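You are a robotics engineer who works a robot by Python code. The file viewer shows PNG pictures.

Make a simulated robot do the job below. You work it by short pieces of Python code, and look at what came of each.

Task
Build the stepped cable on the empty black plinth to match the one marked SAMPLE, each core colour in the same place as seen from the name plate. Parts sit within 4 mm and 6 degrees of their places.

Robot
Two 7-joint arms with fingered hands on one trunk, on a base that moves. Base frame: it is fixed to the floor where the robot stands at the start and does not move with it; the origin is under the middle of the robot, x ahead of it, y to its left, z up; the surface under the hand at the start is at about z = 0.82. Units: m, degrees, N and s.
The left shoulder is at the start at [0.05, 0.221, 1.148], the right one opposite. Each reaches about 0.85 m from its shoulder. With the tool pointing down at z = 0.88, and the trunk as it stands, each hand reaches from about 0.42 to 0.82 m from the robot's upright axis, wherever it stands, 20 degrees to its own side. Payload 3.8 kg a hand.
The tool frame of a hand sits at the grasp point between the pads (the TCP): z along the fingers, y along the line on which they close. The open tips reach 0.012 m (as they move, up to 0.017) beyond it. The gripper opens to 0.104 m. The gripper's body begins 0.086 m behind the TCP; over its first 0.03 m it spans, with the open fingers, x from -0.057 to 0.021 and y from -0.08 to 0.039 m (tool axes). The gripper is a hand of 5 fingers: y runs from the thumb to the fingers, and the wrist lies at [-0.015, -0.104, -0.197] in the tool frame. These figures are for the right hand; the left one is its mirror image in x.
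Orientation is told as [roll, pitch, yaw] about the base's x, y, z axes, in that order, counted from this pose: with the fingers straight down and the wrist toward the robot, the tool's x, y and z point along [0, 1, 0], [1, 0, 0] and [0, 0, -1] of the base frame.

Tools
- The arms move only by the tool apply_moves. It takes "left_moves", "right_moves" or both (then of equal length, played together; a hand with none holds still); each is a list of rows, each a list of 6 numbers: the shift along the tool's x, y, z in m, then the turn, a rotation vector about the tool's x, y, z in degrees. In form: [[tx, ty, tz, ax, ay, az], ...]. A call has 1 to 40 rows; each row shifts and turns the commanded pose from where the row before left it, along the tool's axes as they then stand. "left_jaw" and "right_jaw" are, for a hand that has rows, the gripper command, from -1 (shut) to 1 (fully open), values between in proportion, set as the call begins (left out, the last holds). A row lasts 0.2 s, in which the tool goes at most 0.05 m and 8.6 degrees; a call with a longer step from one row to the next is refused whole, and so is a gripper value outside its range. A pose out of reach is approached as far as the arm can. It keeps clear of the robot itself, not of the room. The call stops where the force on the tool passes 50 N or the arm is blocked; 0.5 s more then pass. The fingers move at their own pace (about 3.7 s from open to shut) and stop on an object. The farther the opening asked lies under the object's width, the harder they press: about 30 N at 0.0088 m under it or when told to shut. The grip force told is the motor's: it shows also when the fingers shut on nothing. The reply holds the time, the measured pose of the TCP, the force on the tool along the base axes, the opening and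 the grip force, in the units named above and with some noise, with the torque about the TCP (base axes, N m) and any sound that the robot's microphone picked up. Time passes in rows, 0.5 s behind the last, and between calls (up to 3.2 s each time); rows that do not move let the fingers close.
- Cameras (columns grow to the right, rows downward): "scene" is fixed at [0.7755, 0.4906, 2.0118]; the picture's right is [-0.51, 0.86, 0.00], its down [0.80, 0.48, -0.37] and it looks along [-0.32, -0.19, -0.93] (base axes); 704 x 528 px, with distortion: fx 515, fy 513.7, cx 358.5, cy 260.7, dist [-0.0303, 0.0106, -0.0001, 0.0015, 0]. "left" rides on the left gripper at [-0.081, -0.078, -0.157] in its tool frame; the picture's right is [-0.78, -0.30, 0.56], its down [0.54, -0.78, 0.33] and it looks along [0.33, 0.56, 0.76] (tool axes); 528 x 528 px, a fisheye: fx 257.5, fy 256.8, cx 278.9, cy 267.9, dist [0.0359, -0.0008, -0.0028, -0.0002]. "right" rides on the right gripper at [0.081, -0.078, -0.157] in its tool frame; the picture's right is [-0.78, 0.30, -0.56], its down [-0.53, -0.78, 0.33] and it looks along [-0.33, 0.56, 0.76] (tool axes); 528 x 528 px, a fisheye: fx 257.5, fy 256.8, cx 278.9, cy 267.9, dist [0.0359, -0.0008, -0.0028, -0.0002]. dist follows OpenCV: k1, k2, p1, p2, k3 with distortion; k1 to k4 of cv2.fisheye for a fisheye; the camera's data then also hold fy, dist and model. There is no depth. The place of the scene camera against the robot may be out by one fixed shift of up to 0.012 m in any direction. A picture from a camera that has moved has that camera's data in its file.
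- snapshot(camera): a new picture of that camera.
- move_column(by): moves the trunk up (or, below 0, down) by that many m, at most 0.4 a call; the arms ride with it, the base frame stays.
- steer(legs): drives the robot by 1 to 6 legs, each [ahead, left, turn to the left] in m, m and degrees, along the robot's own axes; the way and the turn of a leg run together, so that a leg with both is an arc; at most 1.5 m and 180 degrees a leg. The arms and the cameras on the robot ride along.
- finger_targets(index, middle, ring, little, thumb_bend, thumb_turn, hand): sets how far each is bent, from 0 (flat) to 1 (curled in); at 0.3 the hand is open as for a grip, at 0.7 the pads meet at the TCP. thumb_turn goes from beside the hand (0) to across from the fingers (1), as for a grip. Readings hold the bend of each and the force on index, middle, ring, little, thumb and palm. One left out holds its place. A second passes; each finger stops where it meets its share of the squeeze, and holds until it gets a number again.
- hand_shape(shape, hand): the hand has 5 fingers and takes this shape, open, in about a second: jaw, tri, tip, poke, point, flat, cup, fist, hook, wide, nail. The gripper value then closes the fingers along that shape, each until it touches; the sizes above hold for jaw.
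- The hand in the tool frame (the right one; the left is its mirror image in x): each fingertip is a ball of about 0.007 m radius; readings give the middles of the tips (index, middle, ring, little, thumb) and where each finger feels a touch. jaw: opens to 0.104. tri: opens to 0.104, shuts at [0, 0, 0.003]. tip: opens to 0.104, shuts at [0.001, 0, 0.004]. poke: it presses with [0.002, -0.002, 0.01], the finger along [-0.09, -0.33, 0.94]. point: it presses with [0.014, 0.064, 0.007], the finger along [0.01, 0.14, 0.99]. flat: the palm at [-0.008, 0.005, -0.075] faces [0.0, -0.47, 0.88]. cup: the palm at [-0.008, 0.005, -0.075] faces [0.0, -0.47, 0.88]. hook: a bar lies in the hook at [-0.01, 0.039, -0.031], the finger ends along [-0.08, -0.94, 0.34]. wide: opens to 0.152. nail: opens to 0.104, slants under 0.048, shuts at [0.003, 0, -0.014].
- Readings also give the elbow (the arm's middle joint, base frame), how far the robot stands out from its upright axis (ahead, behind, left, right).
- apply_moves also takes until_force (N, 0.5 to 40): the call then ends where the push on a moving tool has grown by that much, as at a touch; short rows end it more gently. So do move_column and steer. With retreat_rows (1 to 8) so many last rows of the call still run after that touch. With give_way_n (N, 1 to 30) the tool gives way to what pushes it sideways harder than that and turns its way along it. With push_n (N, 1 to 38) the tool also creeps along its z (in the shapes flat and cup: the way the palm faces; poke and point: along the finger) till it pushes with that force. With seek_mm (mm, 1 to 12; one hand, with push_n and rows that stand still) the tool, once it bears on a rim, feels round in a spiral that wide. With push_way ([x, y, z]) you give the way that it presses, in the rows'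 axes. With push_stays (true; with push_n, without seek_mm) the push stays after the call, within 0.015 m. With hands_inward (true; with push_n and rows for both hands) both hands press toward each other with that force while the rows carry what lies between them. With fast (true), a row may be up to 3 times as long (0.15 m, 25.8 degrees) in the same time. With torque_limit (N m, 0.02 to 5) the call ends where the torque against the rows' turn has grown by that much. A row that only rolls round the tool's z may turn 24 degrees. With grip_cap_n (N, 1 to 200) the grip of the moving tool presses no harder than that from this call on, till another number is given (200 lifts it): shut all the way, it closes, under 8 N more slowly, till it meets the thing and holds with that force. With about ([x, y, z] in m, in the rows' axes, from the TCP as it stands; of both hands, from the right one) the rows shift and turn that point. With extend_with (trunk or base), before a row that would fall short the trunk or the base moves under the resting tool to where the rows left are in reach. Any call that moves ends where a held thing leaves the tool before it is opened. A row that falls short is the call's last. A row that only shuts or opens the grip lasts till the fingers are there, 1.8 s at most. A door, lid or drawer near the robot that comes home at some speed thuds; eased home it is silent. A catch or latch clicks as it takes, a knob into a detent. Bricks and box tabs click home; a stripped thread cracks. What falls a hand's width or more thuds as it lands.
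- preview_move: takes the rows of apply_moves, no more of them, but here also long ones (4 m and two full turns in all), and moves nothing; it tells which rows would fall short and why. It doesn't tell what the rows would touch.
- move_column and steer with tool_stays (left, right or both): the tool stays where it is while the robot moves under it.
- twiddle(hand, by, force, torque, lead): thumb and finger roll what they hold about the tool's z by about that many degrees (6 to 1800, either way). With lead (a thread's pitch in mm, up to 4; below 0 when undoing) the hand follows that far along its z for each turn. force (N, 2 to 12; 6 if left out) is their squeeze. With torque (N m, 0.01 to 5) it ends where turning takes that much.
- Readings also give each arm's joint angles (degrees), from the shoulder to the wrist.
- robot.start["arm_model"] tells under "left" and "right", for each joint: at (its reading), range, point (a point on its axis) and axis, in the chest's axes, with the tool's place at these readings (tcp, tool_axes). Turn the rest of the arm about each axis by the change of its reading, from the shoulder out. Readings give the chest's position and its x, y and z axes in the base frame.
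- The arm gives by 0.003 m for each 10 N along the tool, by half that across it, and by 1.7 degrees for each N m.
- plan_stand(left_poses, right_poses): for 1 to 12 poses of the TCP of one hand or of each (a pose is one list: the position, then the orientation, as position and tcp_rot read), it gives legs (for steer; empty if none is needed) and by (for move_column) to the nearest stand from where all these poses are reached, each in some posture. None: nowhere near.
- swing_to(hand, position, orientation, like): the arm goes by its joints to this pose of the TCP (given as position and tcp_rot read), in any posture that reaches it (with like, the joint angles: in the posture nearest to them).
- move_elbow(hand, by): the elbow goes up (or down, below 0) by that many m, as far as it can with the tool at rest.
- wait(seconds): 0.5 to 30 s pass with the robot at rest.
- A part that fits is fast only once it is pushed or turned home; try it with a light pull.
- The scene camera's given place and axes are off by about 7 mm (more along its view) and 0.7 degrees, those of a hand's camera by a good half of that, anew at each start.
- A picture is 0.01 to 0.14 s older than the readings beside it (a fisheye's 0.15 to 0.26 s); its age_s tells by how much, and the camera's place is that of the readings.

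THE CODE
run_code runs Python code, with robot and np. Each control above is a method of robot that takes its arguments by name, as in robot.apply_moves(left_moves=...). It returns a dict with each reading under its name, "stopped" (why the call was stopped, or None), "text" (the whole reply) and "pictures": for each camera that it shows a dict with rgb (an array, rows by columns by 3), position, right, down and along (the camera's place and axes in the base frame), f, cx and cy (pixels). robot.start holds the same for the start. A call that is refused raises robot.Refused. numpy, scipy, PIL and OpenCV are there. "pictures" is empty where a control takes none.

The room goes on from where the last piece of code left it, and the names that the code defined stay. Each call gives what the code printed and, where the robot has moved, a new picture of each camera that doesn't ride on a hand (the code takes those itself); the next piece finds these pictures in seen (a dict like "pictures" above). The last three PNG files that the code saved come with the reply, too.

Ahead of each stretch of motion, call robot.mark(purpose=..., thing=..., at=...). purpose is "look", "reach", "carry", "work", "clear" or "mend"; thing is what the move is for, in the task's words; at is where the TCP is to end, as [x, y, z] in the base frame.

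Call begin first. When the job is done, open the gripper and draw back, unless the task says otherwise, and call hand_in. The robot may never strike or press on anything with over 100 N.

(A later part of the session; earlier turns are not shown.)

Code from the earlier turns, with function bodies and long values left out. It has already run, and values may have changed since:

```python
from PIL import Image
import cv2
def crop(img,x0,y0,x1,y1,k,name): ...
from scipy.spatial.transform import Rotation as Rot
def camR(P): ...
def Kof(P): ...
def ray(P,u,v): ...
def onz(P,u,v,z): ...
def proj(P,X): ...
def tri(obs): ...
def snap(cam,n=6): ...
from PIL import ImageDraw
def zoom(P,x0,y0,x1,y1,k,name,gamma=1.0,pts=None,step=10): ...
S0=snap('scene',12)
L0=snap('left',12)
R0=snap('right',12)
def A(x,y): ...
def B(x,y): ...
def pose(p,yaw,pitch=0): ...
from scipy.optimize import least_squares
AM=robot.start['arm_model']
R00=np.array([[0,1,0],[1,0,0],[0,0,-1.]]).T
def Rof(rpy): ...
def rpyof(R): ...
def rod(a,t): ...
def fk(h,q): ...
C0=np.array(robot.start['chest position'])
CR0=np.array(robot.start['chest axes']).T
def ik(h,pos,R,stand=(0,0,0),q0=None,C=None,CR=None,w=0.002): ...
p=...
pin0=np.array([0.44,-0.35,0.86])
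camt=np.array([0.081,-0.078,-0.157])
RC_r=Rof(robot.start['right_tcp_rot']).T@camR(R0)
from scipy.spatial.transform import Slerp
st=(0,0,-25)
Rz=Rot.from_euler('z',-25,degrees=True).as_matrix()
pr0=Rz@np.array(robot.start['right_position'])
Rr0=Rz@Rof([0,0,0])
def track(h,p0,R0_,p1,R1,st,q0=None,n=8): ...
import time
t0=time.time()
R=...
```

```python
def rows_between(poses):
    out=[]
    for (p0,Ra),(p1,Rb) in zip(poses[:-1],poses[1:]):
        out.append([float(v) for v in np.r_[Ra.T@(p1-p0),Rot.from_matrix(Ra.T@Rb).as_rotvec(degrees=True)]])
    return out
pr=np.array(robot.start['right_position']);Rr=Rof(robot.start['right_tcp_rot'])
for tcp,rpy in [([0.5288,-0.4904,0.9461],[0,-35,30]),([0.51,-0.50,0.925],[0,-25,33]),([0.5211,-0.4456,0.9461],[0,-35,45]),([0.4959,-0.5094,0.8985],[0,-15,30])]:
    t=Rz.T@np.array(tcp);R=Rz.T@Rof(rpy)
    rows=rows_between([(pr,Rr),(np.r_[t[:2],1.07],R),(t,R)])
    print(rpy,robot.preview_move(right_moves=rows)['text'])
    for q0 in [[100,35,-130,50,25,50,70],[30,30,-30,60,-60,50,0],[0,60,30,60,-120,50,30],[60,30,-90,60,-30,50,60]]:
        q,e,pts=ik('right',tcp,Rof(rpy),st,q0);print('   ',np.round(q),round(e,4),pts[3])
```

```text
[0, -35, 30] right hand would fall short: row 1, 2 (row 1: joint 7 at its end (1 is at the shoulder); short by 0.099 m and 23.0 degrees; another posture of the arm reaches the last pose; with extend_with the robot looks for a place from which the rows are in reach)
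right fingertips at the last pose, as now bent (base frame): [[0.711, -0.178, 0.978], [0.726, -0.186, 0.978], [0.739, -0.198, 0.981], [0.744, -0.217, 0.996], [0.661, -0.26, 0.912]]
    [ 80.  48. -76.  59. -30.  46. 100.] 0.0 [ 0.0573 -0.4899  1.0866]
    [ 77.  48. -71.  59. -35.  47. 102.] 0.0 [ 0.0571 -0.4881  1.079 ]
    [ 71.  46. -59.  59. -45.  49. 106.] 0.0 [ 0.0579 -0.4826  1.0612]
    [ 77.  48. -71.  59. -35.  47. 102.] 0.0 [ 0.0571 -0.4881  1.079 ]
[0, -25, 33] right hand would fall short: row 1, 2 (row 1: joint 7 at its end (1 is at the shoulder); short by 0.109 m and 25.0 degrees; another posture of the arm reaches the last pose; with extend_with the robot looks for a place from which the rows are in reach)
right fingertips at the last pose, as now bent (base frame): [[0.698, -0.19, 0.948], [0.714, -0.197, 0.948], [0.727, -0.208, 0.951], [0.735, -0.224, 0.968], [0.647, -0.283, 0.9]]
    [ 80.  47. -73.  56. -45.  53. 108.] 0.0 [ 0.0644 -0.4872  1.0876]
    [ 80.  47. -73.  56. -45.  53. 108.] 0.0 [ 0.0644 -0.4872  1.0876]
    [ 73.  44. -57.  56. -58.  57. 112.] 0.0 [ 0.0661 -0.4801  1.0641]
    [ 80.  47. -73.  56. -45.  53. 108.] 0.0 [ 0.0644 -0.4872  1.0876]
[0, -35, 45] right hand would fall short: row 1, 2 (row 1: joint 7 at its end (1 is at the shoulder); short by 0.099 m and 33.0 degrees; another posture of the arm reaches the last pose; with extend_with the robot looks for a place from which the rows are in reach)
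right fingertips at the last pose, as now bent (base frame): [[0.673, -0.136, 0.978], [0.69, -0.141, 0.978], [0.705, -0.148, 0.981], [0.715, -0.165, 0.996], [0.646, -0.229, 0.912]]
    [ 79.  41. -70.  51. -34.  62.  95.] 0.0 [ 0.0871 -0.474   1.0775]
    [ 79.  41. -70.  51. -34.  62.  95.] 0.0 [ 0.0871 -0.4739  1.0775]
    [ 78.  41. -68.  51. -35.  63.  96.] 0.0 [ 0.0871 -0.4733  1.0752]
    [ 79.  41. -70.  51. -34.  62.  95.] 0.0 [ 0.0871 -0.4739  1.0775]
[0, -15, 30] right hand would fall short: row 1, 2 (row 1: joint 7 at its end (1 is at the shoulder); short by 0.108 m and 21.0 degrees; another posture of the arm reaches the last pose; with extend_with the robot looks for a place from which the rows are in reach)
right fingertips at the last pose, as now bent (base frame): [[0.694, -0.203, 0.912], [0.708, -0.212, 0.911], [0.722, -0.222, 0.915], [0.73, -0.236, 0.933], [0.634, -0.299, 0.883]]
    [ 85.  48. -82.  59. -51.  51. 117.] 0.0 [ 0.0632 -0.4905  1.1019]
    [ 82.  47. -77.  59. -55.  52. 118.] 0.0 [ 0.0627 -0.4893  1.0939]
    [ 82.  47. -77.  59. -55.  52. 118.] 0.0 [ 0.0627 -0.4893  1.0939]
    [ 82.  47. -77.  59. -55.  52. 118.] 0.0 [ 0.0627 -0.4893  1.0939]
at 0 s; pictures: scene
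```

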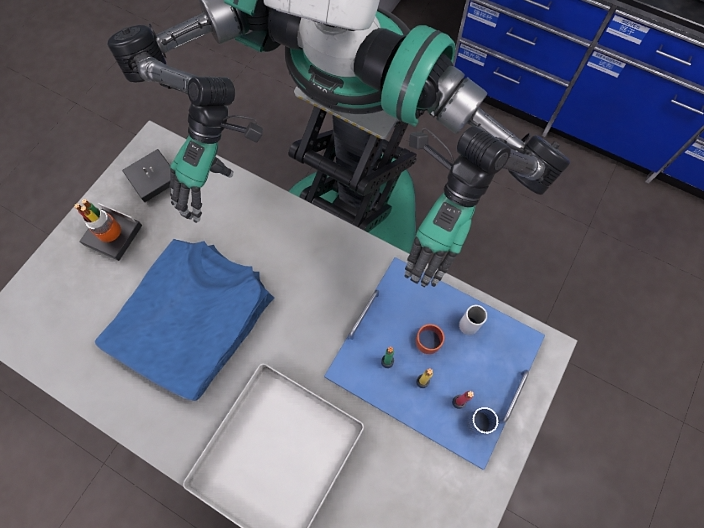

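```python
mask=np.zeros((528,528),np.uint8);cv2.circle(mask,(279,268),295,1,-1);mask[:2]=0;mask[-2:]=0;mask[:,:2]=0;mask[:,-2:]=0
cv2.fillPoly(mask,[np.array([(282,250),(310,228),(355,218),(400,240),(450,315),(528,305),(528,528),(460,528),(405,440),(400,410),(365,348),(325,368),(280,390),(240,398),(240,372),(290,315),(345,286),(330,278),(295,270)])],0)
dt=cv2.distanceTransform(mask,cv2.DIST_L2,5)-cv2.distanceTransform(1-mask,cv2.DIST_L2,5)
from scipy.ndimage import map_coordinates
Cs=Rz@C0;CRs=Rz@CR0
hp=np.array([[x,y,z] for x in(-0.058,0.024) for y in(-0.068,0.074) for z in(-0.129,-0.06,0.011)]+[[0.081,-0.078,-0.157],[-0.015,-0.104,-0.197]])
rg=np.array(AM['right']['range']);qa=np.array(AM['right']['at'])
def ev(q):
    p,R,pts=fk('right',q);p=Cs+CRs@p;R=CRs@R;cam=p+R@camt
    Pc=dict(R0);Pc['position']=cam;Pc['right'],Pc['down'],Pc['along']=(R@RC_r).T
    uv=proj(Pc,[pin0-[0,0,0.015],pin0+[0,0,0.07],pin0+[0,0,0.15]])
    uvc=np.clip(uv,0,527);m=map_coordinates(dt,[uvc[:,1],uvc[:,0]],order=1)-np.linalg.norm(uv-uvc,axis=1)
    return p,R,cam,uv,m,hp@R.T+p,pts@CRs.T+Cs
rng=np.random.default_rng(0)
for az in [-130,-110,-90]:
  cd=pin0+[0.18*np.cos(np.radians(az)),0.18*np.sin(np.radians(az)),0.16]
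  def f(q):
    p,R,cam,uv,m,H,pts=ev(q)
    d1=np.linalg.norm(H[:,:2]-pin0[:2],axis=1);d2=np.linalg.norm(H[:,:2]-[0.62,-0.34],axis=1)
    return np.r_[(cam-cd)*30,np.maximum(50-m,0)/15,np.maximum(0.15-d1,0)*60,np.maximum(0.11-d2,0)*60,np.maximum(0.87-H[:,2],0)*60,(q-qa)/250]
  out=[]
  for i in range(8):
    q0=np.clip(qa+rng.normal(0,35,7),rg[:,0]+13,rg[:,1]-13)
    r=least_squares(f,q0,bounds=(rg[:,0]+12,rg[:,1]-12),x_scale=50,max_nfev=80);out.append((r.cost,r.x))
  out.sort(key=lambda a:a[0]);last=-1
  for c,q in out[:6]:
    if c-last<0.01: continue
    last=c;p,R,cam,uv,m,H,pts=ev(q);print(az,round(c,2),np.round(q),p,np.round(rpyof(R)),'cam',cam,np.round(uv).ravel(),np.round(m),'z',R[:,2],'el',pts[3])
```

```text
-130 0.11 [  87.   80.  -97.  107.  -24.   72. -101.] [ 0.272  -0.3055  0.991 ] [178.  73.  79.] cam [ 0.324  -0.489   1.0216] [206.  51. 133. 105.  51. 192.] [50. 75. 50.] z [0.1509 0.9463 0.2858] el [-0.0938 -0.5114  1.1285]
-130 0.43 [  32.   66.  -28.   99.  -46.   93. -102.] [ 0.2556 -0.3381  0.9768] [137.  74.  49.] cam [ 0.3316 -0.5057  1.0354] [228.  63. 152.  95.  59. 154.] [62. 80. 46.] z [-0.0685  0.9767  0.2032] el [-0.088  -0.4914  1.0376]
-130 0.95 [ 89.  86. -93. 120. -40.  61. -78.] [ 0.2801 -0.298   0.9819] [-124.   85.  124.] cam [ 0.3006 -0.4792  1.0455] [170. 105. 113. 157.  47. 239.] [98. 94. 46.] z [0.3725 0.9266 0.0508] el [-0.1248 -0.5051  1.138 ]
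-130 2.61 [  91.   78.  -95.  107. -123.   19. -143.] [ 0.4167 -0.5188  0.9323] [  6. -25. -11.] cam [ 0.2926 -0.4282  1.0492] [ 65. 282.  71. 204. 100.  92.] [64. 70. 44.] z [ 0.4237  0.0169 -0.9056] el [-0.0848 -0.513   1.1332]
-130 4.29 [ 89.  85. -79. 123. -61.  81. -35.] [ 0.2574 -0.3363  0.9784] [ -34.   58. -159.] cam [ 0.2836 -0.4923  1.0892] [ 94. 233.  68. 288.  41. 367.] [93. 67. 37.] z [ 0.4596  0.7727 -0.4377] el [-0.1182 -0.5069  1.1443]
-130 57.06 [ 102.   53.  -99.  132. -128.   30. -160.] [ 0.3998 -0.1589  0.9766] [-20. -20.  53.] cam [ 0.2273 -0.171   1.0625] [251. 490. 316. 492. 393. 484.] [36. 34. 33.] z [ 0.4666  0.0491 -0.883 ] el [ 0.0418 -0.5019  1.1565]
-110 0.17 [ 53.  64. -49.  88. -41. 101. -98.] [ 0.2685 -0.3548  0.9853] [177.  75.  92.] cam [ 0.3653 -0.518   1.0215] [203.  62. 131. 116.  51. 201.] [61. 83. 50.] z [-0.0978  0.9612  0.2576] el [-0.0468 -0.5009  1.055 ]
-110 6.64 [ 103.   77. -103.  104.  -85.   47. -130.] [ 0.3585 -0.4766  0.9171] [ 31.  16. -37.] cam [ 0.3297 -0.4686  1.1078] [149. 289. 106. 263.  40. 219.] [122. 105.  39.] z [ 0.1231  0.548  -0.8273] el [-0.0809 -0.5138  1.1481]
-110 10.95 [  -2.   51.   12.  120. -122.   56. -121.] [ 0.34   -0.4797  0.9142] [ 45.   4. -51.] cam [ 0.2572 -0.4628  1.0879] [152. 335. 103. 303.  41. 253.] [ 95. 102.  40.] z [ 0.5144  0.4864 -0.7062] el [-0.1459 -0.43    0.965 ]
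-110 12.55 [ 109.   66. -108.   92.  -89.   57.  -21.] [ 0.4318 -0.5538  0.9421] [  23.   58. -140.] cam [ 0.3574 -0.6323  1.1021] [354. 385. 359. 436. 363. 498.] [27. 45. 28.] z [ 0.8493  0.1964 -0.49  ] el [-0.0233 -0.5142  1.1668]
-110 16.77 [  39.   68.  -28.  125. -141.   80. -113.] [ 0.343  -0.4874  0.9524] [  7.  -7. -47.] cam [ 0.3218 -0.3726  1.1062] [ 75. 299.  59. 253.  38. 167.] [74. 58. 34.] z [ 0.1717 -0.016  -0.985 ] el [-0.082  -0.4987  1.055 ]
-110 76.56 [  77.   55.  -59.  131. -105.   50. -160.] [ 0.3855 -0.1784  1.0512] [  3. -22.  32.] cam [ 0.2343 -0.1867  1.171 ] [289. 459. 330. 449. 383. 432.] [67. 73. 20.] z [ 0.2922  0.2442 -0.9246] el [ 0.0226 -0.5024  1.0938]
-90 1.54 [  78.   63.  -79.   79.  -38.  103. -109.] [ 0.2757 -0.3754  0.9748] [172.  80.  94.] cam [ 0.3874 -0.5244  1.0258] [198.  82. 129. 133.  48. 217.] [81. 93. 47.] z [-0.2002  0.9637  0.1764] el [-0.0136 -0.5095  1.0969]
-90 2.08 [ 100.   59. -105.   71.  -46.   97. -119.] [ 0.3007 -0.4368  0.9456] [ 14.  80. -63.] cam [ 0.4068 -0.5569  1.0534] [158. 177. 106. 222.  42. 289.] [142. 105.  41.] z [-0.2141  0.961  -0.1751] el [ 0.014  -0.5094  1.1467]
-90 2.19 [ 57.  63. -52.  86. -44. 103. -98.] [ 0.2741 -0.359   0.981 ] [-179.   78.   98.] cam [ 0.3758 -0.5174  1.0241] [199.  73. 129. 127.  50. 215.] [72. 89. 49.] z [-0.1213  0.9702  0.2095] el [-0.0347 -0.5019  1.0588]
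-90 4.92 [  50.    8.   10.   52. -146.  -57. -136.] [ 0.4365 -0.6885  1.1272] [ 135.  -20. -139.] cam [ 0.3682 -0.525   1.0505] [286. 291. 294. 190. 193. 349.] [23. 41. 52.] z [ 0.6485 -0.3799  0.6595] el [ 0.1279 -0.3568  0.9536]
-90 6.07 [ 106.   44. -120.   80. -152.   84. -160.] [ 0.3702 -0.6828  0.9561] [-76.  13. -29.] cam [ 0.3801 -0.4913  0.9337] [233.  67. 189. 392. 459. 249.] [66. 51. 44.] z [-0.522  -0.82   -0.2346] el [ 0.0801 -0.4864  1.1626]
-90 72.05 [ 147.   -5. -135.  132. -151.   91. -160.] [ 0.4276 -0.2191  1.0774] [-118.   33.   26.] cam [ 0.254  -0.1925  0.9971] [ 87.  86.  96. 169. 116. 257.] [ 31.  86. 115.] z [ 0.6175 -0.68    0.3953] el [ 0.1606 -0.2676  1.3499]
at 0 s; pictures: none, as the robot has not moved
```

```python
def view(tcp,R):
    Pc=dict(R0);Pc['position']=tcp+R@camt;Pc['right'],Pc['down'],Pc['along']=(R@RC_r).T
    uv=proj(Pc,[pin0-[0,0,0.015],pin0+[0,0,0.07],pin0+[0,0,0.15]]);uvc=np.clip(uv,0,527)
    return uv,map_coordinates(dt,[uvc[:,1],uvc[:,0]],order=1)-np.linalg.norm(uv-uvc,axis=1)
cands=[]
for az in [-148,-138,-128]:
  cam=pin0+[0.17*np.cos(np.radians(az)),0.17*np.sin(np.radians(az)),0.185]
  for roll in [0,15,30,45]:
    for pitch in [-30,-15,0,15,30]:
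      for yaw in [-45,-30,-15,0]:
        R=Rof([roll,pitch,yaw]);tcp=cam-R@camt;uv,m=view(tcp,R);H=hp@R.T+tcp
        if m.min()<45 or np.linalg.norm(H[:,:2]-pin0[:2],axis=1).min()<0.115 or H[:,2].min()<0.85: continue
        qs,e,pts=track('right',pr0,Rr0,tcp,R,st,n=5)
        if e<0.002:
            tx=robot.preview_move(right_moves=rows_between([(pr,Rr),(Rz.T@tcp,Rz.T@R)]))['text']
            print(az,[roll,pitch,yaw],tcp,np.round(m),np.round(qs[-1]),round(np.linalg.norm(H[:,:2]-pin0[:2],axis=1).min(),3),round(H[:,2].min(),3),tx[:70].replace('\n',' '))
```

```text
-148 [0, -30, 0] [ 0.4419 -0.5211  0.948 ] [50. 68. 56.] [ 107.   74. -113.  101. -101.    8. -169.] 0.147 0.905 every row is in reach right fingertips at the last pose, as now bent (
-148 [15, -30, -15] [ 0.4347 -0.5162  0.9345] [64. 59. 47.] [  85.   76.  -92.  103. -122.    9. -139.] 0.137 0.878 every row is in reach right fingertips at the last pose, as now bent (
at 0 s; pictures: scene
```

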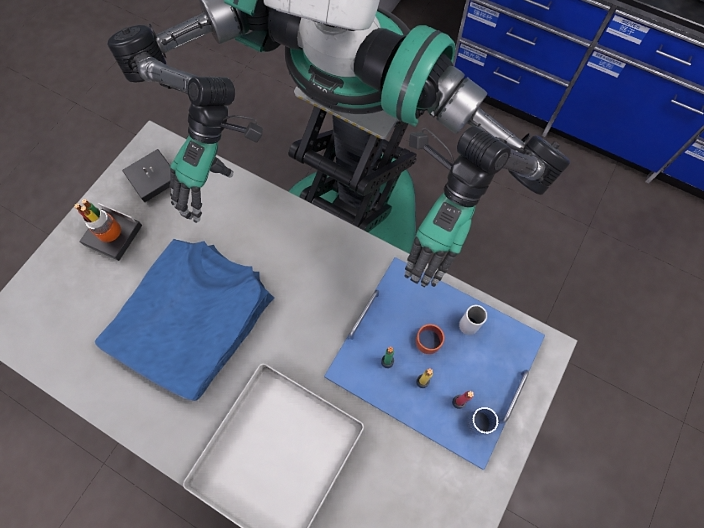

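```python
q,e,pts=ik('left',robot.start['left_position'],Rof([0,0,0]),st);print(np.round(q),e)
print(onz(S0,460,65,0))
def show(r,h='left'):
    print('stopped',r['stopped'],'| t',r['clock'])
    for k in ['position','tcp_rot','contact_force','ft_torque','gripper_width','grip_force','finger forces','fingertips','joint angles']: print(' ',k,r.get(h+'_'+k))
    print('  base',r.get('robot x, y, heading'),'chest',r.get('chest position'))
    for k in r:
        if k not in robot.start: print('  *',k,r[k])
if e<0.001:
    robot.mark(purpose='reach',thing='cores on the tray, from a stand that also reaches the empty plinth',at=[0.39,0.407,1.143])
    r=robot.steer(legs=[[0,0,-25]],tool_stays='left');print(r['text'])
    L1=snap('left',10);R1=snap('right',10);Image.fromarray(np.hstack([L1['rgb'],R1['rgb']])).save('c.png')
```

```text
[ -47.   50.  117.  124.   90. -111.   12.] 2.9130642186291134e-05
[-1.0891 -0.0335  0.    ]
clock: 4.1
left_position: [0.3905, 0.4077, 1.1432]
left_tcp_rot: [-0.1, -0.2, -0.2]
left_contact_force: [-0.1, 0.2, 1.2]
left_ft_torque: [0.01, -0.01, 0.0]
left_gripper_width: 0.1038
left_grip_force: 0.0
left_shape: jaw
left_bend: [0.3, 0.3, 0.3, 0.3, 0.3, 0.97]
left_finger forces: [0.0, 0.0, 0.1, 0.1, 0.0, 0.0]
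left_fingertips: [[-0.0061, 0.0587, 0.0034], [0.0104, 0.0587, 0.0039], [0.0281, 0.06, -0.0007], [0.0426, 0.0572, -0.0191], [0.0007, -0.0589, 0.003]]
left_joint angles: [-39.4, 52.6, 112.5, 124.2, 86.8, -115.2, 12.0]
left_elbow: [0.1328, 0.4556, 1.052]
right_position: [0.4296, -0.2342, 1.09]
right_tcp_rot: [-0.1, 0.0, -25.0]
right_contact_force: [0.4, 0.8, -0.2]
right_ft_torque: [-0.01, 0.01, -0.05]
right_gripper_width: 0.1036
right_grip_force: 0.1
right_shape: jaw
right_bend: [0.3, 0.3, 0.3, 0.3, 0.3, 0.97]
right_finger forces: [0.0, 0.0, 0.0, 0.0, 0.1, 0.1]
right_fingertips: [[0.0062, 0.0575, 0.0031], [-0.0111, 0.059, 0.0036], [-0.0285, 0.0589, -0.0001], [-0.0431, 0.0562, -0.0188], [-0.0007, -0.0583, 0.0023]]
right_joint angles: [98.2, 29.9, -66.6, 110.9, -118.8, 103.1, -109.0]
right_elbow: [0.144, -0.4458, 1.1638]
trunk travel left (down, up): [-0.226, 0.23]
robot x, y, heading: [0.0042, 0.0017, -25.1]
stands out: [0.565, 0.364, 0.607, 0.41]
chest position: [0.0088, -0.0047, 1.1534]
chest axes: [[0.8981, -0.417, -0.1396], [0.4211, 0.907, -0.0002], [0.1267, -0.0586, 0.9902]]
at 4 s; pictures: scene, c.png
```

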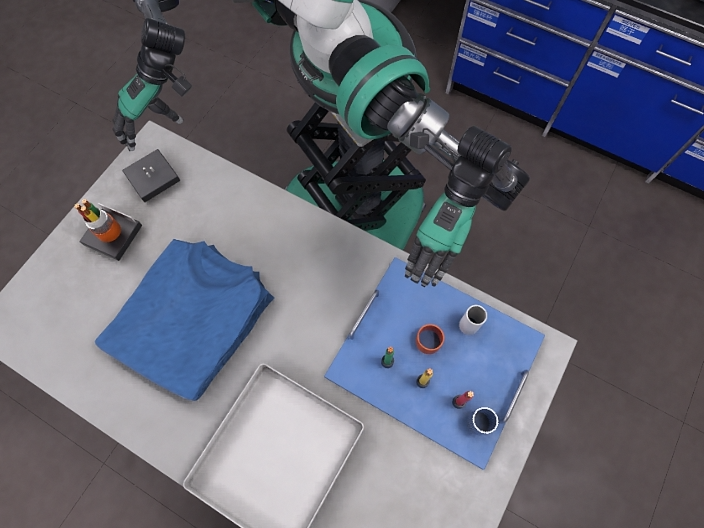

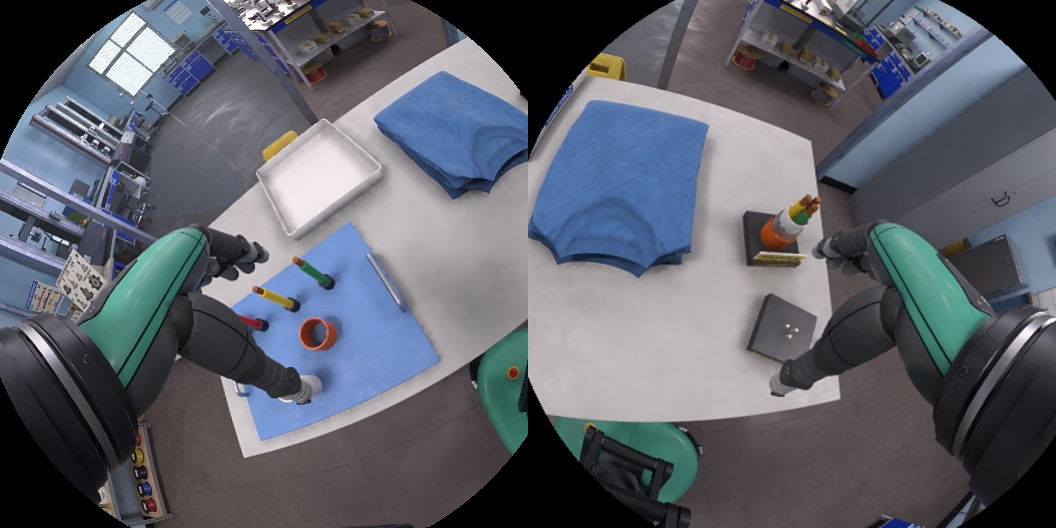

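```python
last=r
zoom(R1,205,185,305,280,10,'a.png',0.7);zoom(R1,210,285,300,375,10,'b.png',0.7)
```

```text
at 4 s; pictures: a.png, b.png
```

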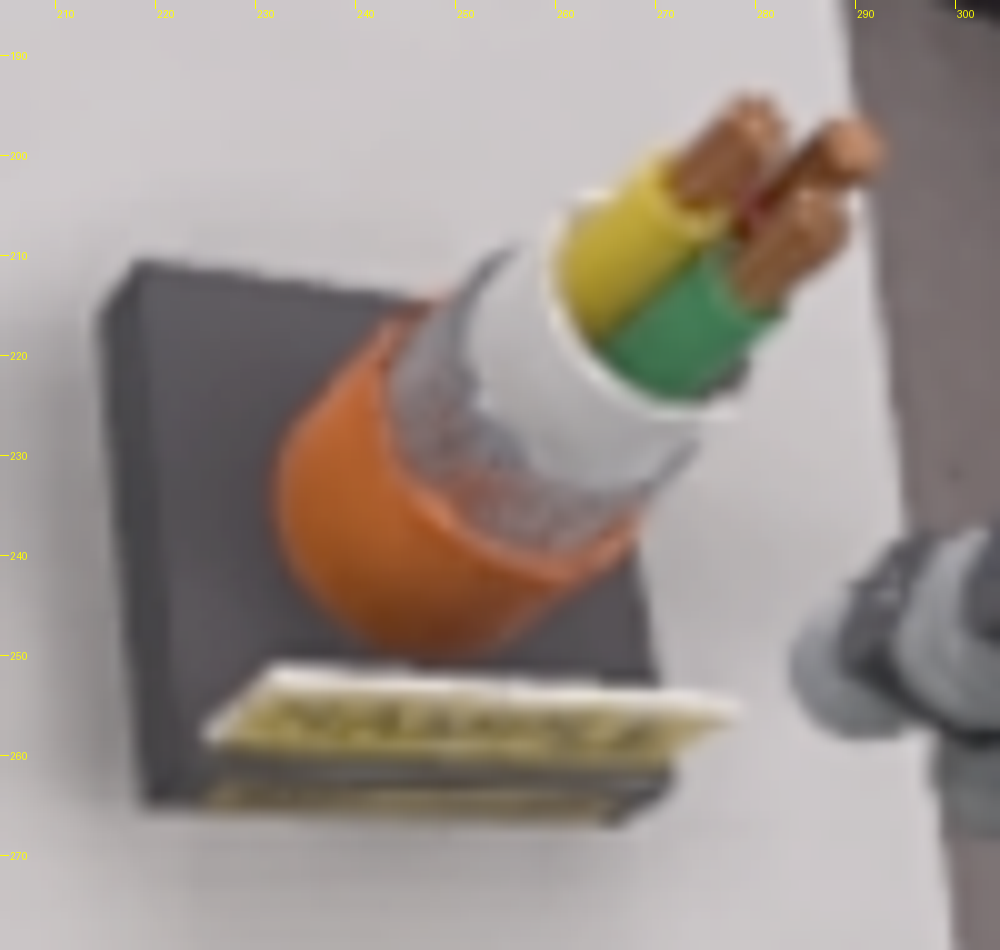

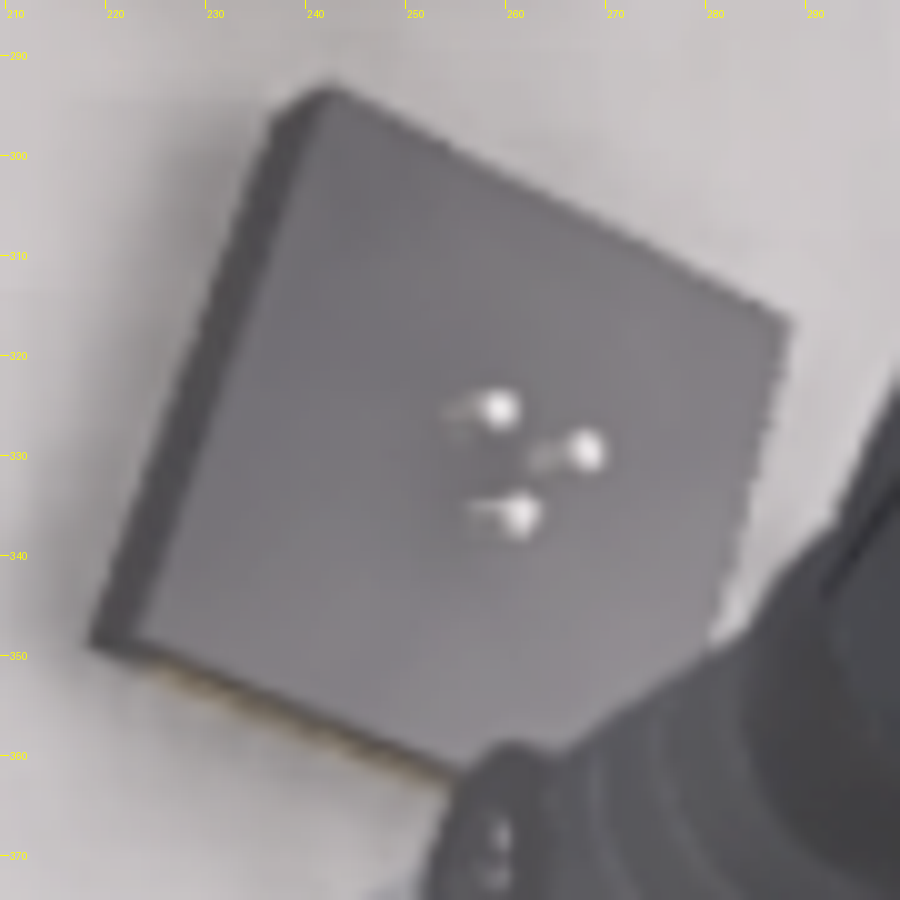

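```python
def cur(h,r=None):
    r=r or last; return np.array(r[h+'_position']),Rof(r[h+'_tcp_rot'])
def bez(ctrl,t):
    c=[np.array(p,float) for p in ctrl]
    while len(c)>1: c=[a+(b-a)*t for a,b in zip(c[:-1],c[1:])]
    return c[0]
def rounded(pts,rad=0.04):
    pts=[np.array(p,float) for p in pts];out=[pts[0]]
    for i in range(1,len(pts)-1):
        a,b,c=pts[i-1:i+2];la=np.linalg.norm(b-a);lc=np.linalg.norm(c-b)
        ra=min(rad,la*(0.999 if i==1 else .5));rc=min(rad,lc*(0.999 if i==len(pts)-2 else .5))
        out+=[bez([b+(a-b)*ra/la,b,b+(c-b)*rc/lc],t) for t in np.linspace(0,1,15)]
    return np.array(out+[pts[-1]])
def prof(n,ramp=4):
    v=np.array([min(1,(i+.5)/ramp,(n-i-.5)/ramp) for i in range(n)]);return np.r_[0,np.cumsum(v)]/v.sum()
def path(pts,Ra,Rb,step=0.044,astep=7.5,n=None,rad=0.04,rspan=(0,1),ramp=4):
    c=rounded(pts,rad);s=np.r_[0,np.cumsum(np.linalg.norm(np.diff(c,axis=0),axis=1))];s[-1]+=1e-9
    sl=Slerp([0,1],Rot.from_matrix([Ra,Rb]))
    for m in ([n] if n else range(2,80)):
        u=prof(m,ramp);poses=[(np.array([np.interp(t*s[-1],s,c[:,k]) for k in range(3)]),sl(np.clip((t-rspan[0])/(rspan[1]-rspan[0]),0,1)).as_matrix()) for t in u]
        rows=rows_between(poses);a=np.array(rows)
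        if np.linalg.norm(a[:,:3],axis=1).max()<=step and np.linalg.norm(a[:,3:],axis=1).max()<=astep: break
    return rows
def jaw(w): return float(2*w/0.104-1)
CMD={'left':cur('left'),'right':cur('right')}
tl=np.array([0.546,0.523,1.015]);Rl=Rof([0,0,10]);tr=np.array([0.43,-0.52,0.93]);Rr=Rof([10,-26,-12])
rr=path([CMD['right'][0],[0.43,-0.47,1.03],tr],CMD['right'][1],Rr,rad=0.1,step=0.035)
rl=path([CMD['left'][0],[0.535,0.515,1.07],tl],CMD['left'][1],Rl,n=len(rr),rad=0.06)
pv=robot.preview_move(left_moves=rl,right_moves=rr);print(len(rr),pv['text'],[k for k in pv])
if 'fall short' not in pv['text']:
    robot.mark(purpose='reach',thing='yellow core',at=[0.546,0.523,0.965])
    r=robot.hand_shape(shape='tip',hand='left');print(r['left_fingertips'])
    last=r=robot.apply_moves(left_moves=rl,right_moves=rr,left_jaw=jaw(0.04));show(r);show(r,'right')
    CMD={'left':(tl,Rl),'right':(tr,Rr)}
    L2=snap('left',12);R2=snap('right',12);Image.fromarray(np.hstack([L2['rgb'],R2['rgb']])).save('c.png')
```

```text
14 every row is in reach
left fingertips at the last pose, as now bent (base frame): [[0.604, 0.528, 1.013], [0.602, 0.545, 1.012], [0.6, 0.562, 1.016], [0.594, 0.576, 1.035], [0.488, 0.513, 1.014]]
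right fingertips at the last pose, as now bent (base frame): [[0.484, -0.525, 0.953], [0.483, -0.541, 0.95], [0.479, -0.558, 0.951], [0.466, -0.574, 0.964], [0.38, -0.509, 0.902]] ['stopped', 'text', 'every row is in reach', 'left fingertips at the last pose, as now bent (base frame)', 'right fingertips at the last pose, as now bent (base frame)', 'pictures']
[[0.0002, 0.0578, 0.0027], [0.0096, -0.0037, -0.0452], [0.0252, -0.007, -0.0534], [0.0364, -0.0087, -0.0571], [0.0007, -0.0589, 0.003]]
stopped None | t 8.2
  position [0.5467, 0.5242, 1.0146]
  tcp_rot [-0.1, 0.1, 9.7]
  contact_force [-0.1, -0.4, -0.5]
  ft_torque [-0.01, -0.06, 0.02]
  gripper_width 0.0405
  grip_force 0.0
  finger forces [0.1, 0.0, 0.0, 0.1, 0.0, 0.0]
  fingertips [[-0.0011, 0.0252, 0.0035], [0.0087, -0.004, -0.0478], [0.0245, -0.0077, -0.0558], [0.0358, -0.0083, -0.0613], [0.0004, -0.0274, 0.0024]]
  joint angles [-45.2, 57.0, 85.8, 95.7, 69.5, -81.4, 3.1]
  base [0.0042, 0.0017, -25.1] chest [0.0087, -0.0047, 1.1533]
  * left joints allow a turn about the tool's z of [90.0, -90.0]
  * right joints allow a turn about the tool's z of [0.0, 0.0]
stopped None | t 8.2
  position [0.4303, -0.5202, 0.9286]
  tcp_rot [10.1, -25.9, -12.1]
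  contact_force [0.0, 0.0, -0.2]
  ft_torque [0.01, -0.02, 0.01]
  gripper_width 0.1036
  grip_force 0.0
  finger forces [0.1, 0.1, 0.0, 0.0, 0.0, 0.0]
  fingertips [[0.0062, 0.0575, 0.0031], [-0.0111, 0.059, 0.0036], [-0.0285, 0.0589, -0.0001], [-0.0431, 0.0562, -0.0188], [-0.0007, -0.0583, 0.0023]]
  joint angles [64.3, 74.7, -66.3, 101.9, -111.2, 19.8, -157.6]
  base [0.0042, 0.0017, -25.1] chest [0.0087, -0.0047, 1.1533]
  * left joints allow a turn about the tool's z of [90.0, -90.0]
  * right joints allow a turn about the tool's z of [0.0, 0.0]
at 8 s; pictures: scene, c.png
```

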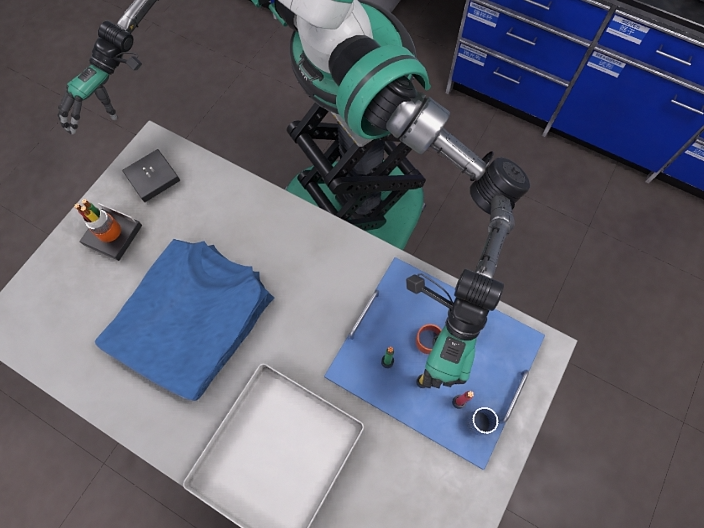

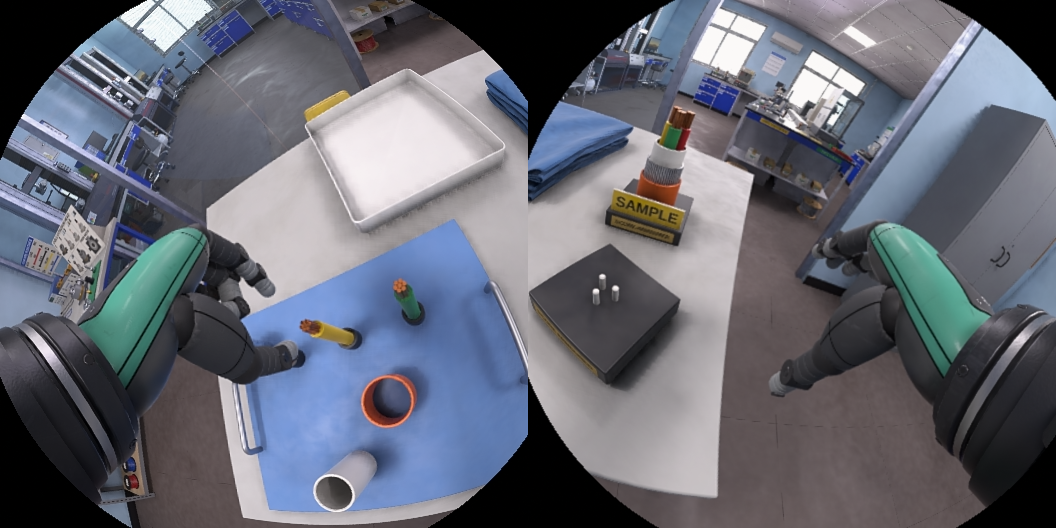

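```python
zoom(R2,0,235,160,395,6,'a.png',0.7);zoom(R2,70,100,180,250,7,'b.png',0.8);zoom(L2,240,260,440,440,5,'c.png',0.9)
ps=[robot.snapshot(camera='left')['pictures']['left'] for i in range(5)]
for p in ps: print(p['position'],p['along'],p['rgb'][300,300])
```

```text
[0.4826 0.4314 1.1718] [ 0.4898  0.4219 -0.763 ] [117 147 208]
[0.4826 0.4314 1.1718] [ 0.4898  0.4219 -0.763 ] [130 162 228]
[0.4826 0.4314 1.1718] [ 0.4898  0.4219 -0.763 ] [126 159 222]
[0.4826 0.4314 1.1718] [ 0.4898  0.4219 -0.763 ] [125 156 219]
[0.4826 0.4314 1.1718] [ 0.4898  0.4219 -0.763 ] [136 168 235]
at 8 s; pictures: a.png, b.png, c.png
```

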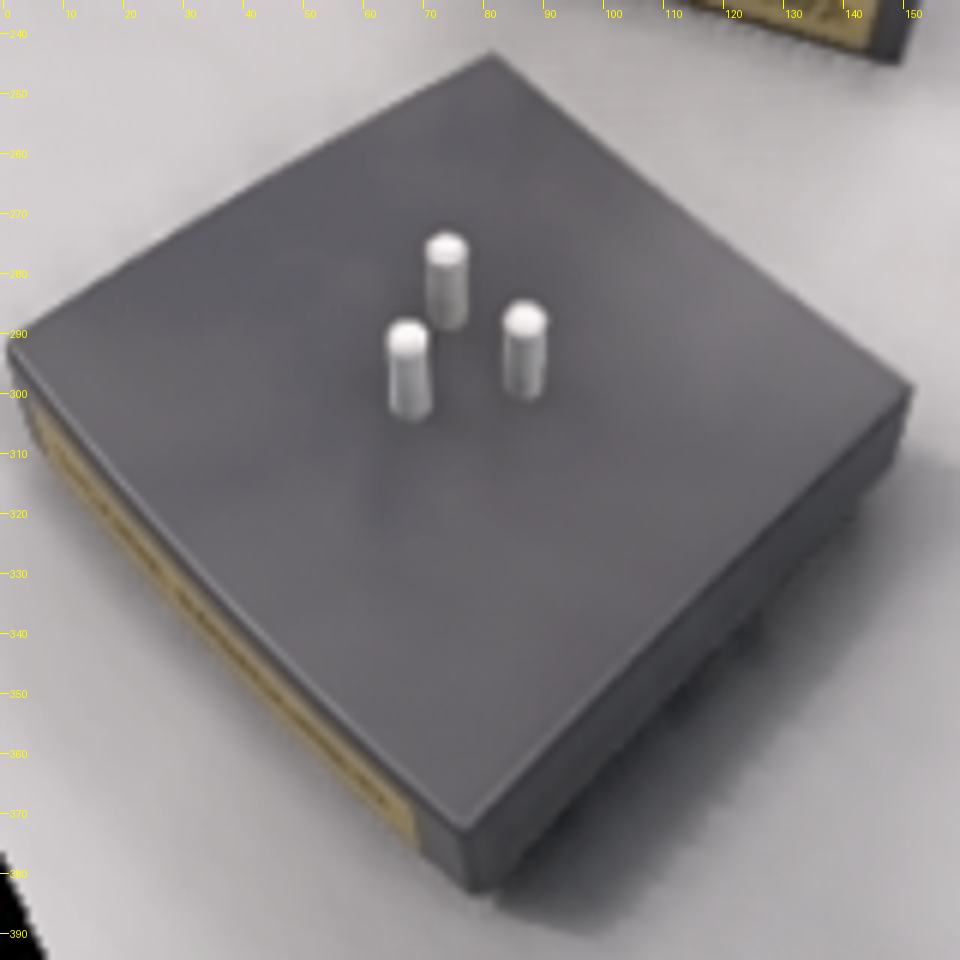

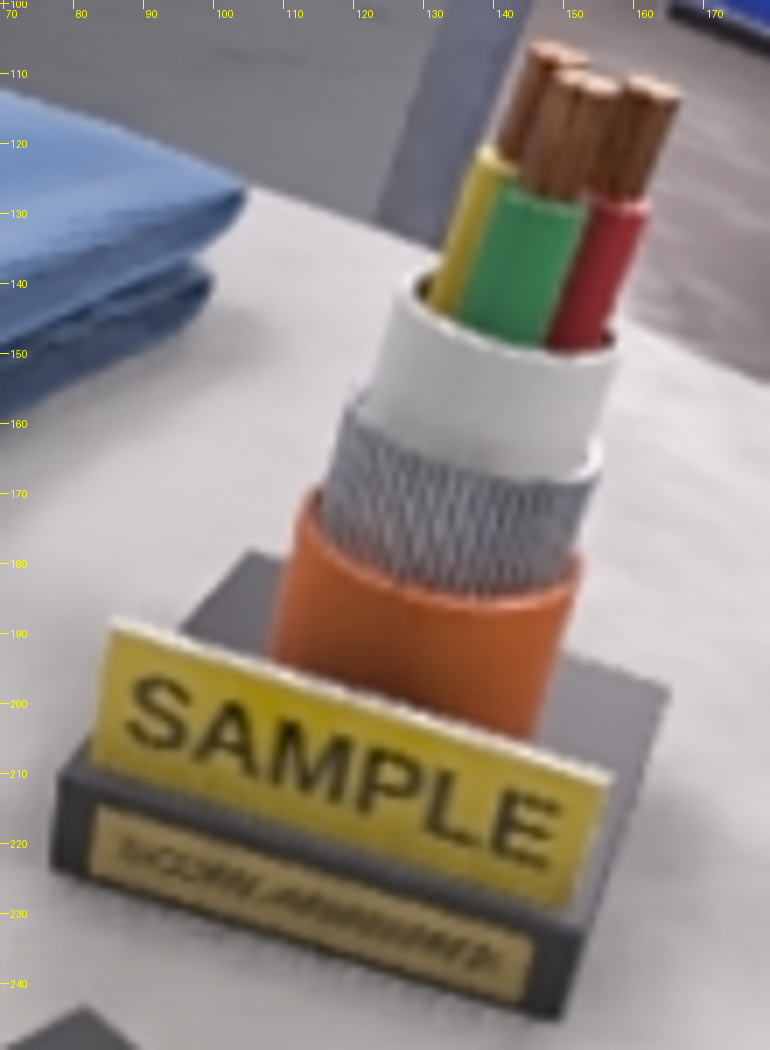

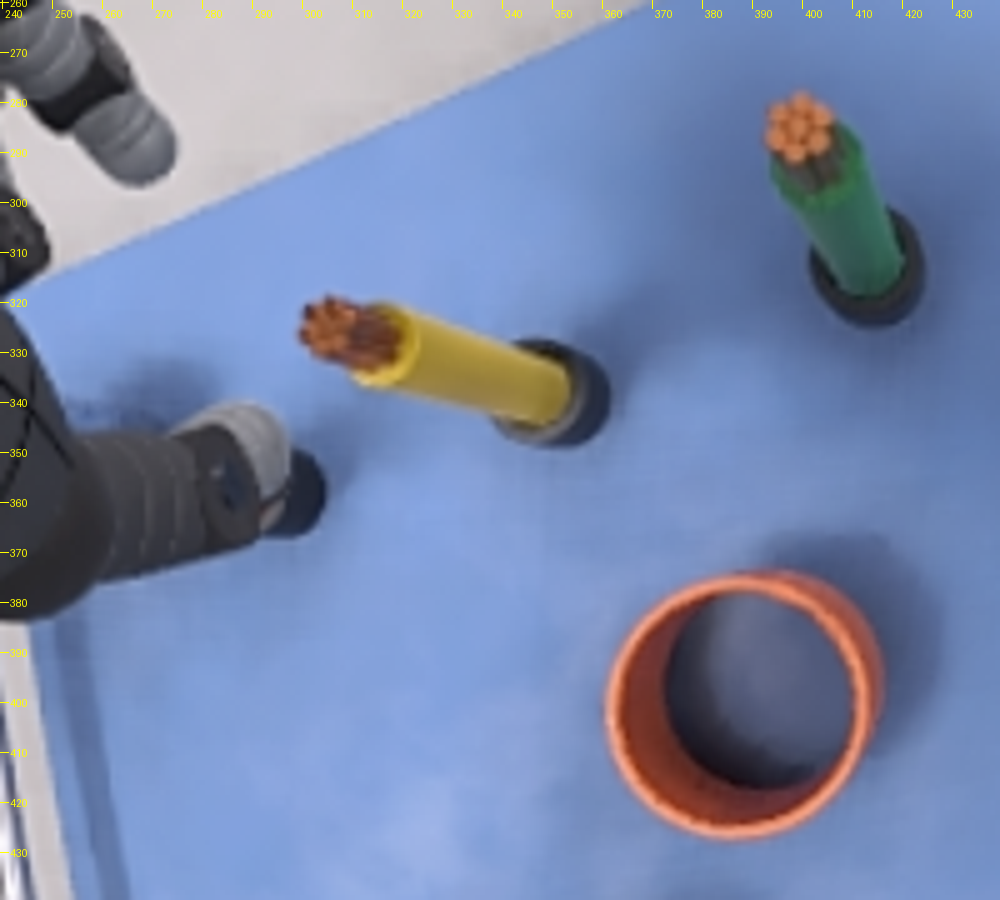

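```python
p,R=cur('left');print(proj(L2,p+np.array(last['left_fingertips'])@R.T))
LC_t=R.T@(L2['position']-p);LC_r=R.T@camR(L2);print(LC_t,LC_r.T)
p0,R0_=cur('left',robot.start);print(R0_.T@(L0['position']-p0),(R0_.T@camR(L0)).T)
def ortho(M):
    u,s,vt=np.linalg.svd(M);return u@vt
V=dict(S0=S0,L0=L0,L1=L1,L2=L2,R0=R0,R1=R1,R2=R2)
def tiles(items,name,h=9,k=13,gamma=0.8,cols=4):
    ims=[]
    for vn,lab,(u,v) in items:
        a=np.pad(V[vn]['rgb'],((30,30),(30,30),(0,0)));x0=int(round(u))-h;y0=int(round(v))-h
        c=(255*(a[y0+30:y0+31+2*h,x0+30:x0+31+2*h]/255.)**gamma).astype(np.uint8)
        im=Image.fromarray(c).resize(((2*h+1)*k,)*2,Image.BICUBIC);d=ImageDraw.Draw(im)
        X=(u-x0+.5)*k;Y=(v-y0+.5)*k;d.line([X-5,Y,X+5,Y],fill=(255,0,255));d.line([X,Y-5,X,Y+5],fill=(255,0,255));d.text((2,2),f'{vn} {lab} {u:.1f},{v:.1f}',fill=(255,255,0));ims.append(im)
    w=(2*h+1)*k+3;out=Image.new('RGB',(w*cols,w*(-(-len(ims)//cols))))
    for i,im in enumerate(ims): out.paste(im,(w*(i%cols),w*(i//cols)))
    out.save(name)
OB={'gtop':dict(S0=(389.9,349.3),L0=(295,259.3),L2=(399.3,285.0)),
'ytop':dict(S0=(429.2,371.0),L0=(254.8,288.5),L2=(305.7,325.2)),
'otop':dict(S0=(430.2,336.8),L0=(313.2,332.6),L2=(387.4,400.8)),
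't1':dict(S0=B(300,30),L0=(440,360)),
't2':dict(S0=B(900,342),L0=(260,440)),
't4':dict(S0=B(18,507),L0=(350,222),L2=(454,219)),
'wtop':dict(S0=(476.4,314.1),L2=(334,491)),
'tabL':dict(S0=(577,341),L0=(245,457),L2=(243,517)),
'tabR':dict(S0=(150,121),R0=(345,485),R1=(312,400),R2=(189,497)),
'tabFR':dict(R1=(283,141),R2=(226,175)),
'c1':dict(S0=A(438,247),R0=(352.5,413),R1=(289,316.5),R2=(152.2,299)),
'c2':dict(S0=A(686,99),R0=(330.2,453.7),R2=(76.7,372.8)),
'c3':dict(S0=A(572,442),R0=(326.3,385.3),R1=(242.5,292.2),R2=(81.6,242.7)),
'c4':dict(R0=(300,427.8),R1=(222.6,348.1),R2=(0.2,292)),
'pA':dict(S0=A(589,232),R0=(337.7,421.3),R1=(268.2,329.5),R2=(86.9,287.9)),
'pB':dict(S0=A(636,230),R0=(331.8,425.4),R1=(261.5,335.8),R2=(67.3,291.1)),
'pC':dict(S0=A(609,268),R0=(332.9,416.7),R1=(259.4,325.3),R2=(73.9,276.5)),
'sg':dict(S0=(83.6,200.7),R1=(285.7,207),R2=(153.5,111.2)),
'sr':dict(S0=(76.5,205.2),R1=(289.6,199.6),R2=(162.7,112)),
'sy':dict(S0=(82.9,207.7),R1=(279.7,197),R2=(149.5,107.2))}
it=[(vn,n,uv) for n in ['t1','t2','t4','tabL','tabR','tabFR'] for vn,uv in OB[n].items()]
tiles(it,'a.png');zoom(L2,300,440,390,520,10,'b.png')
```

```text
[[274.5367 286.2914]
 [228.2101 309.6779]
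 [202.8957 323.5671]
 [185.1752 330.2792]
 [293.2525 346.9305]]
[-0.0809 -0.0791 -0.1569] [[-0.7774 -0.294   0.5562]
 [ 0.5327 -0.778   0.3331]
 [ 0.3347  0.5552  0.7614]]
[-0.0809 -0.078  -0.1575] [[-0.7766 -0.2964  0.5558]
 [ 0.5343 -0.7773  0.3322]
 [ 0.3335  0.555   0.762 ]]
at 8 s; pictures: a.png, b.png
```

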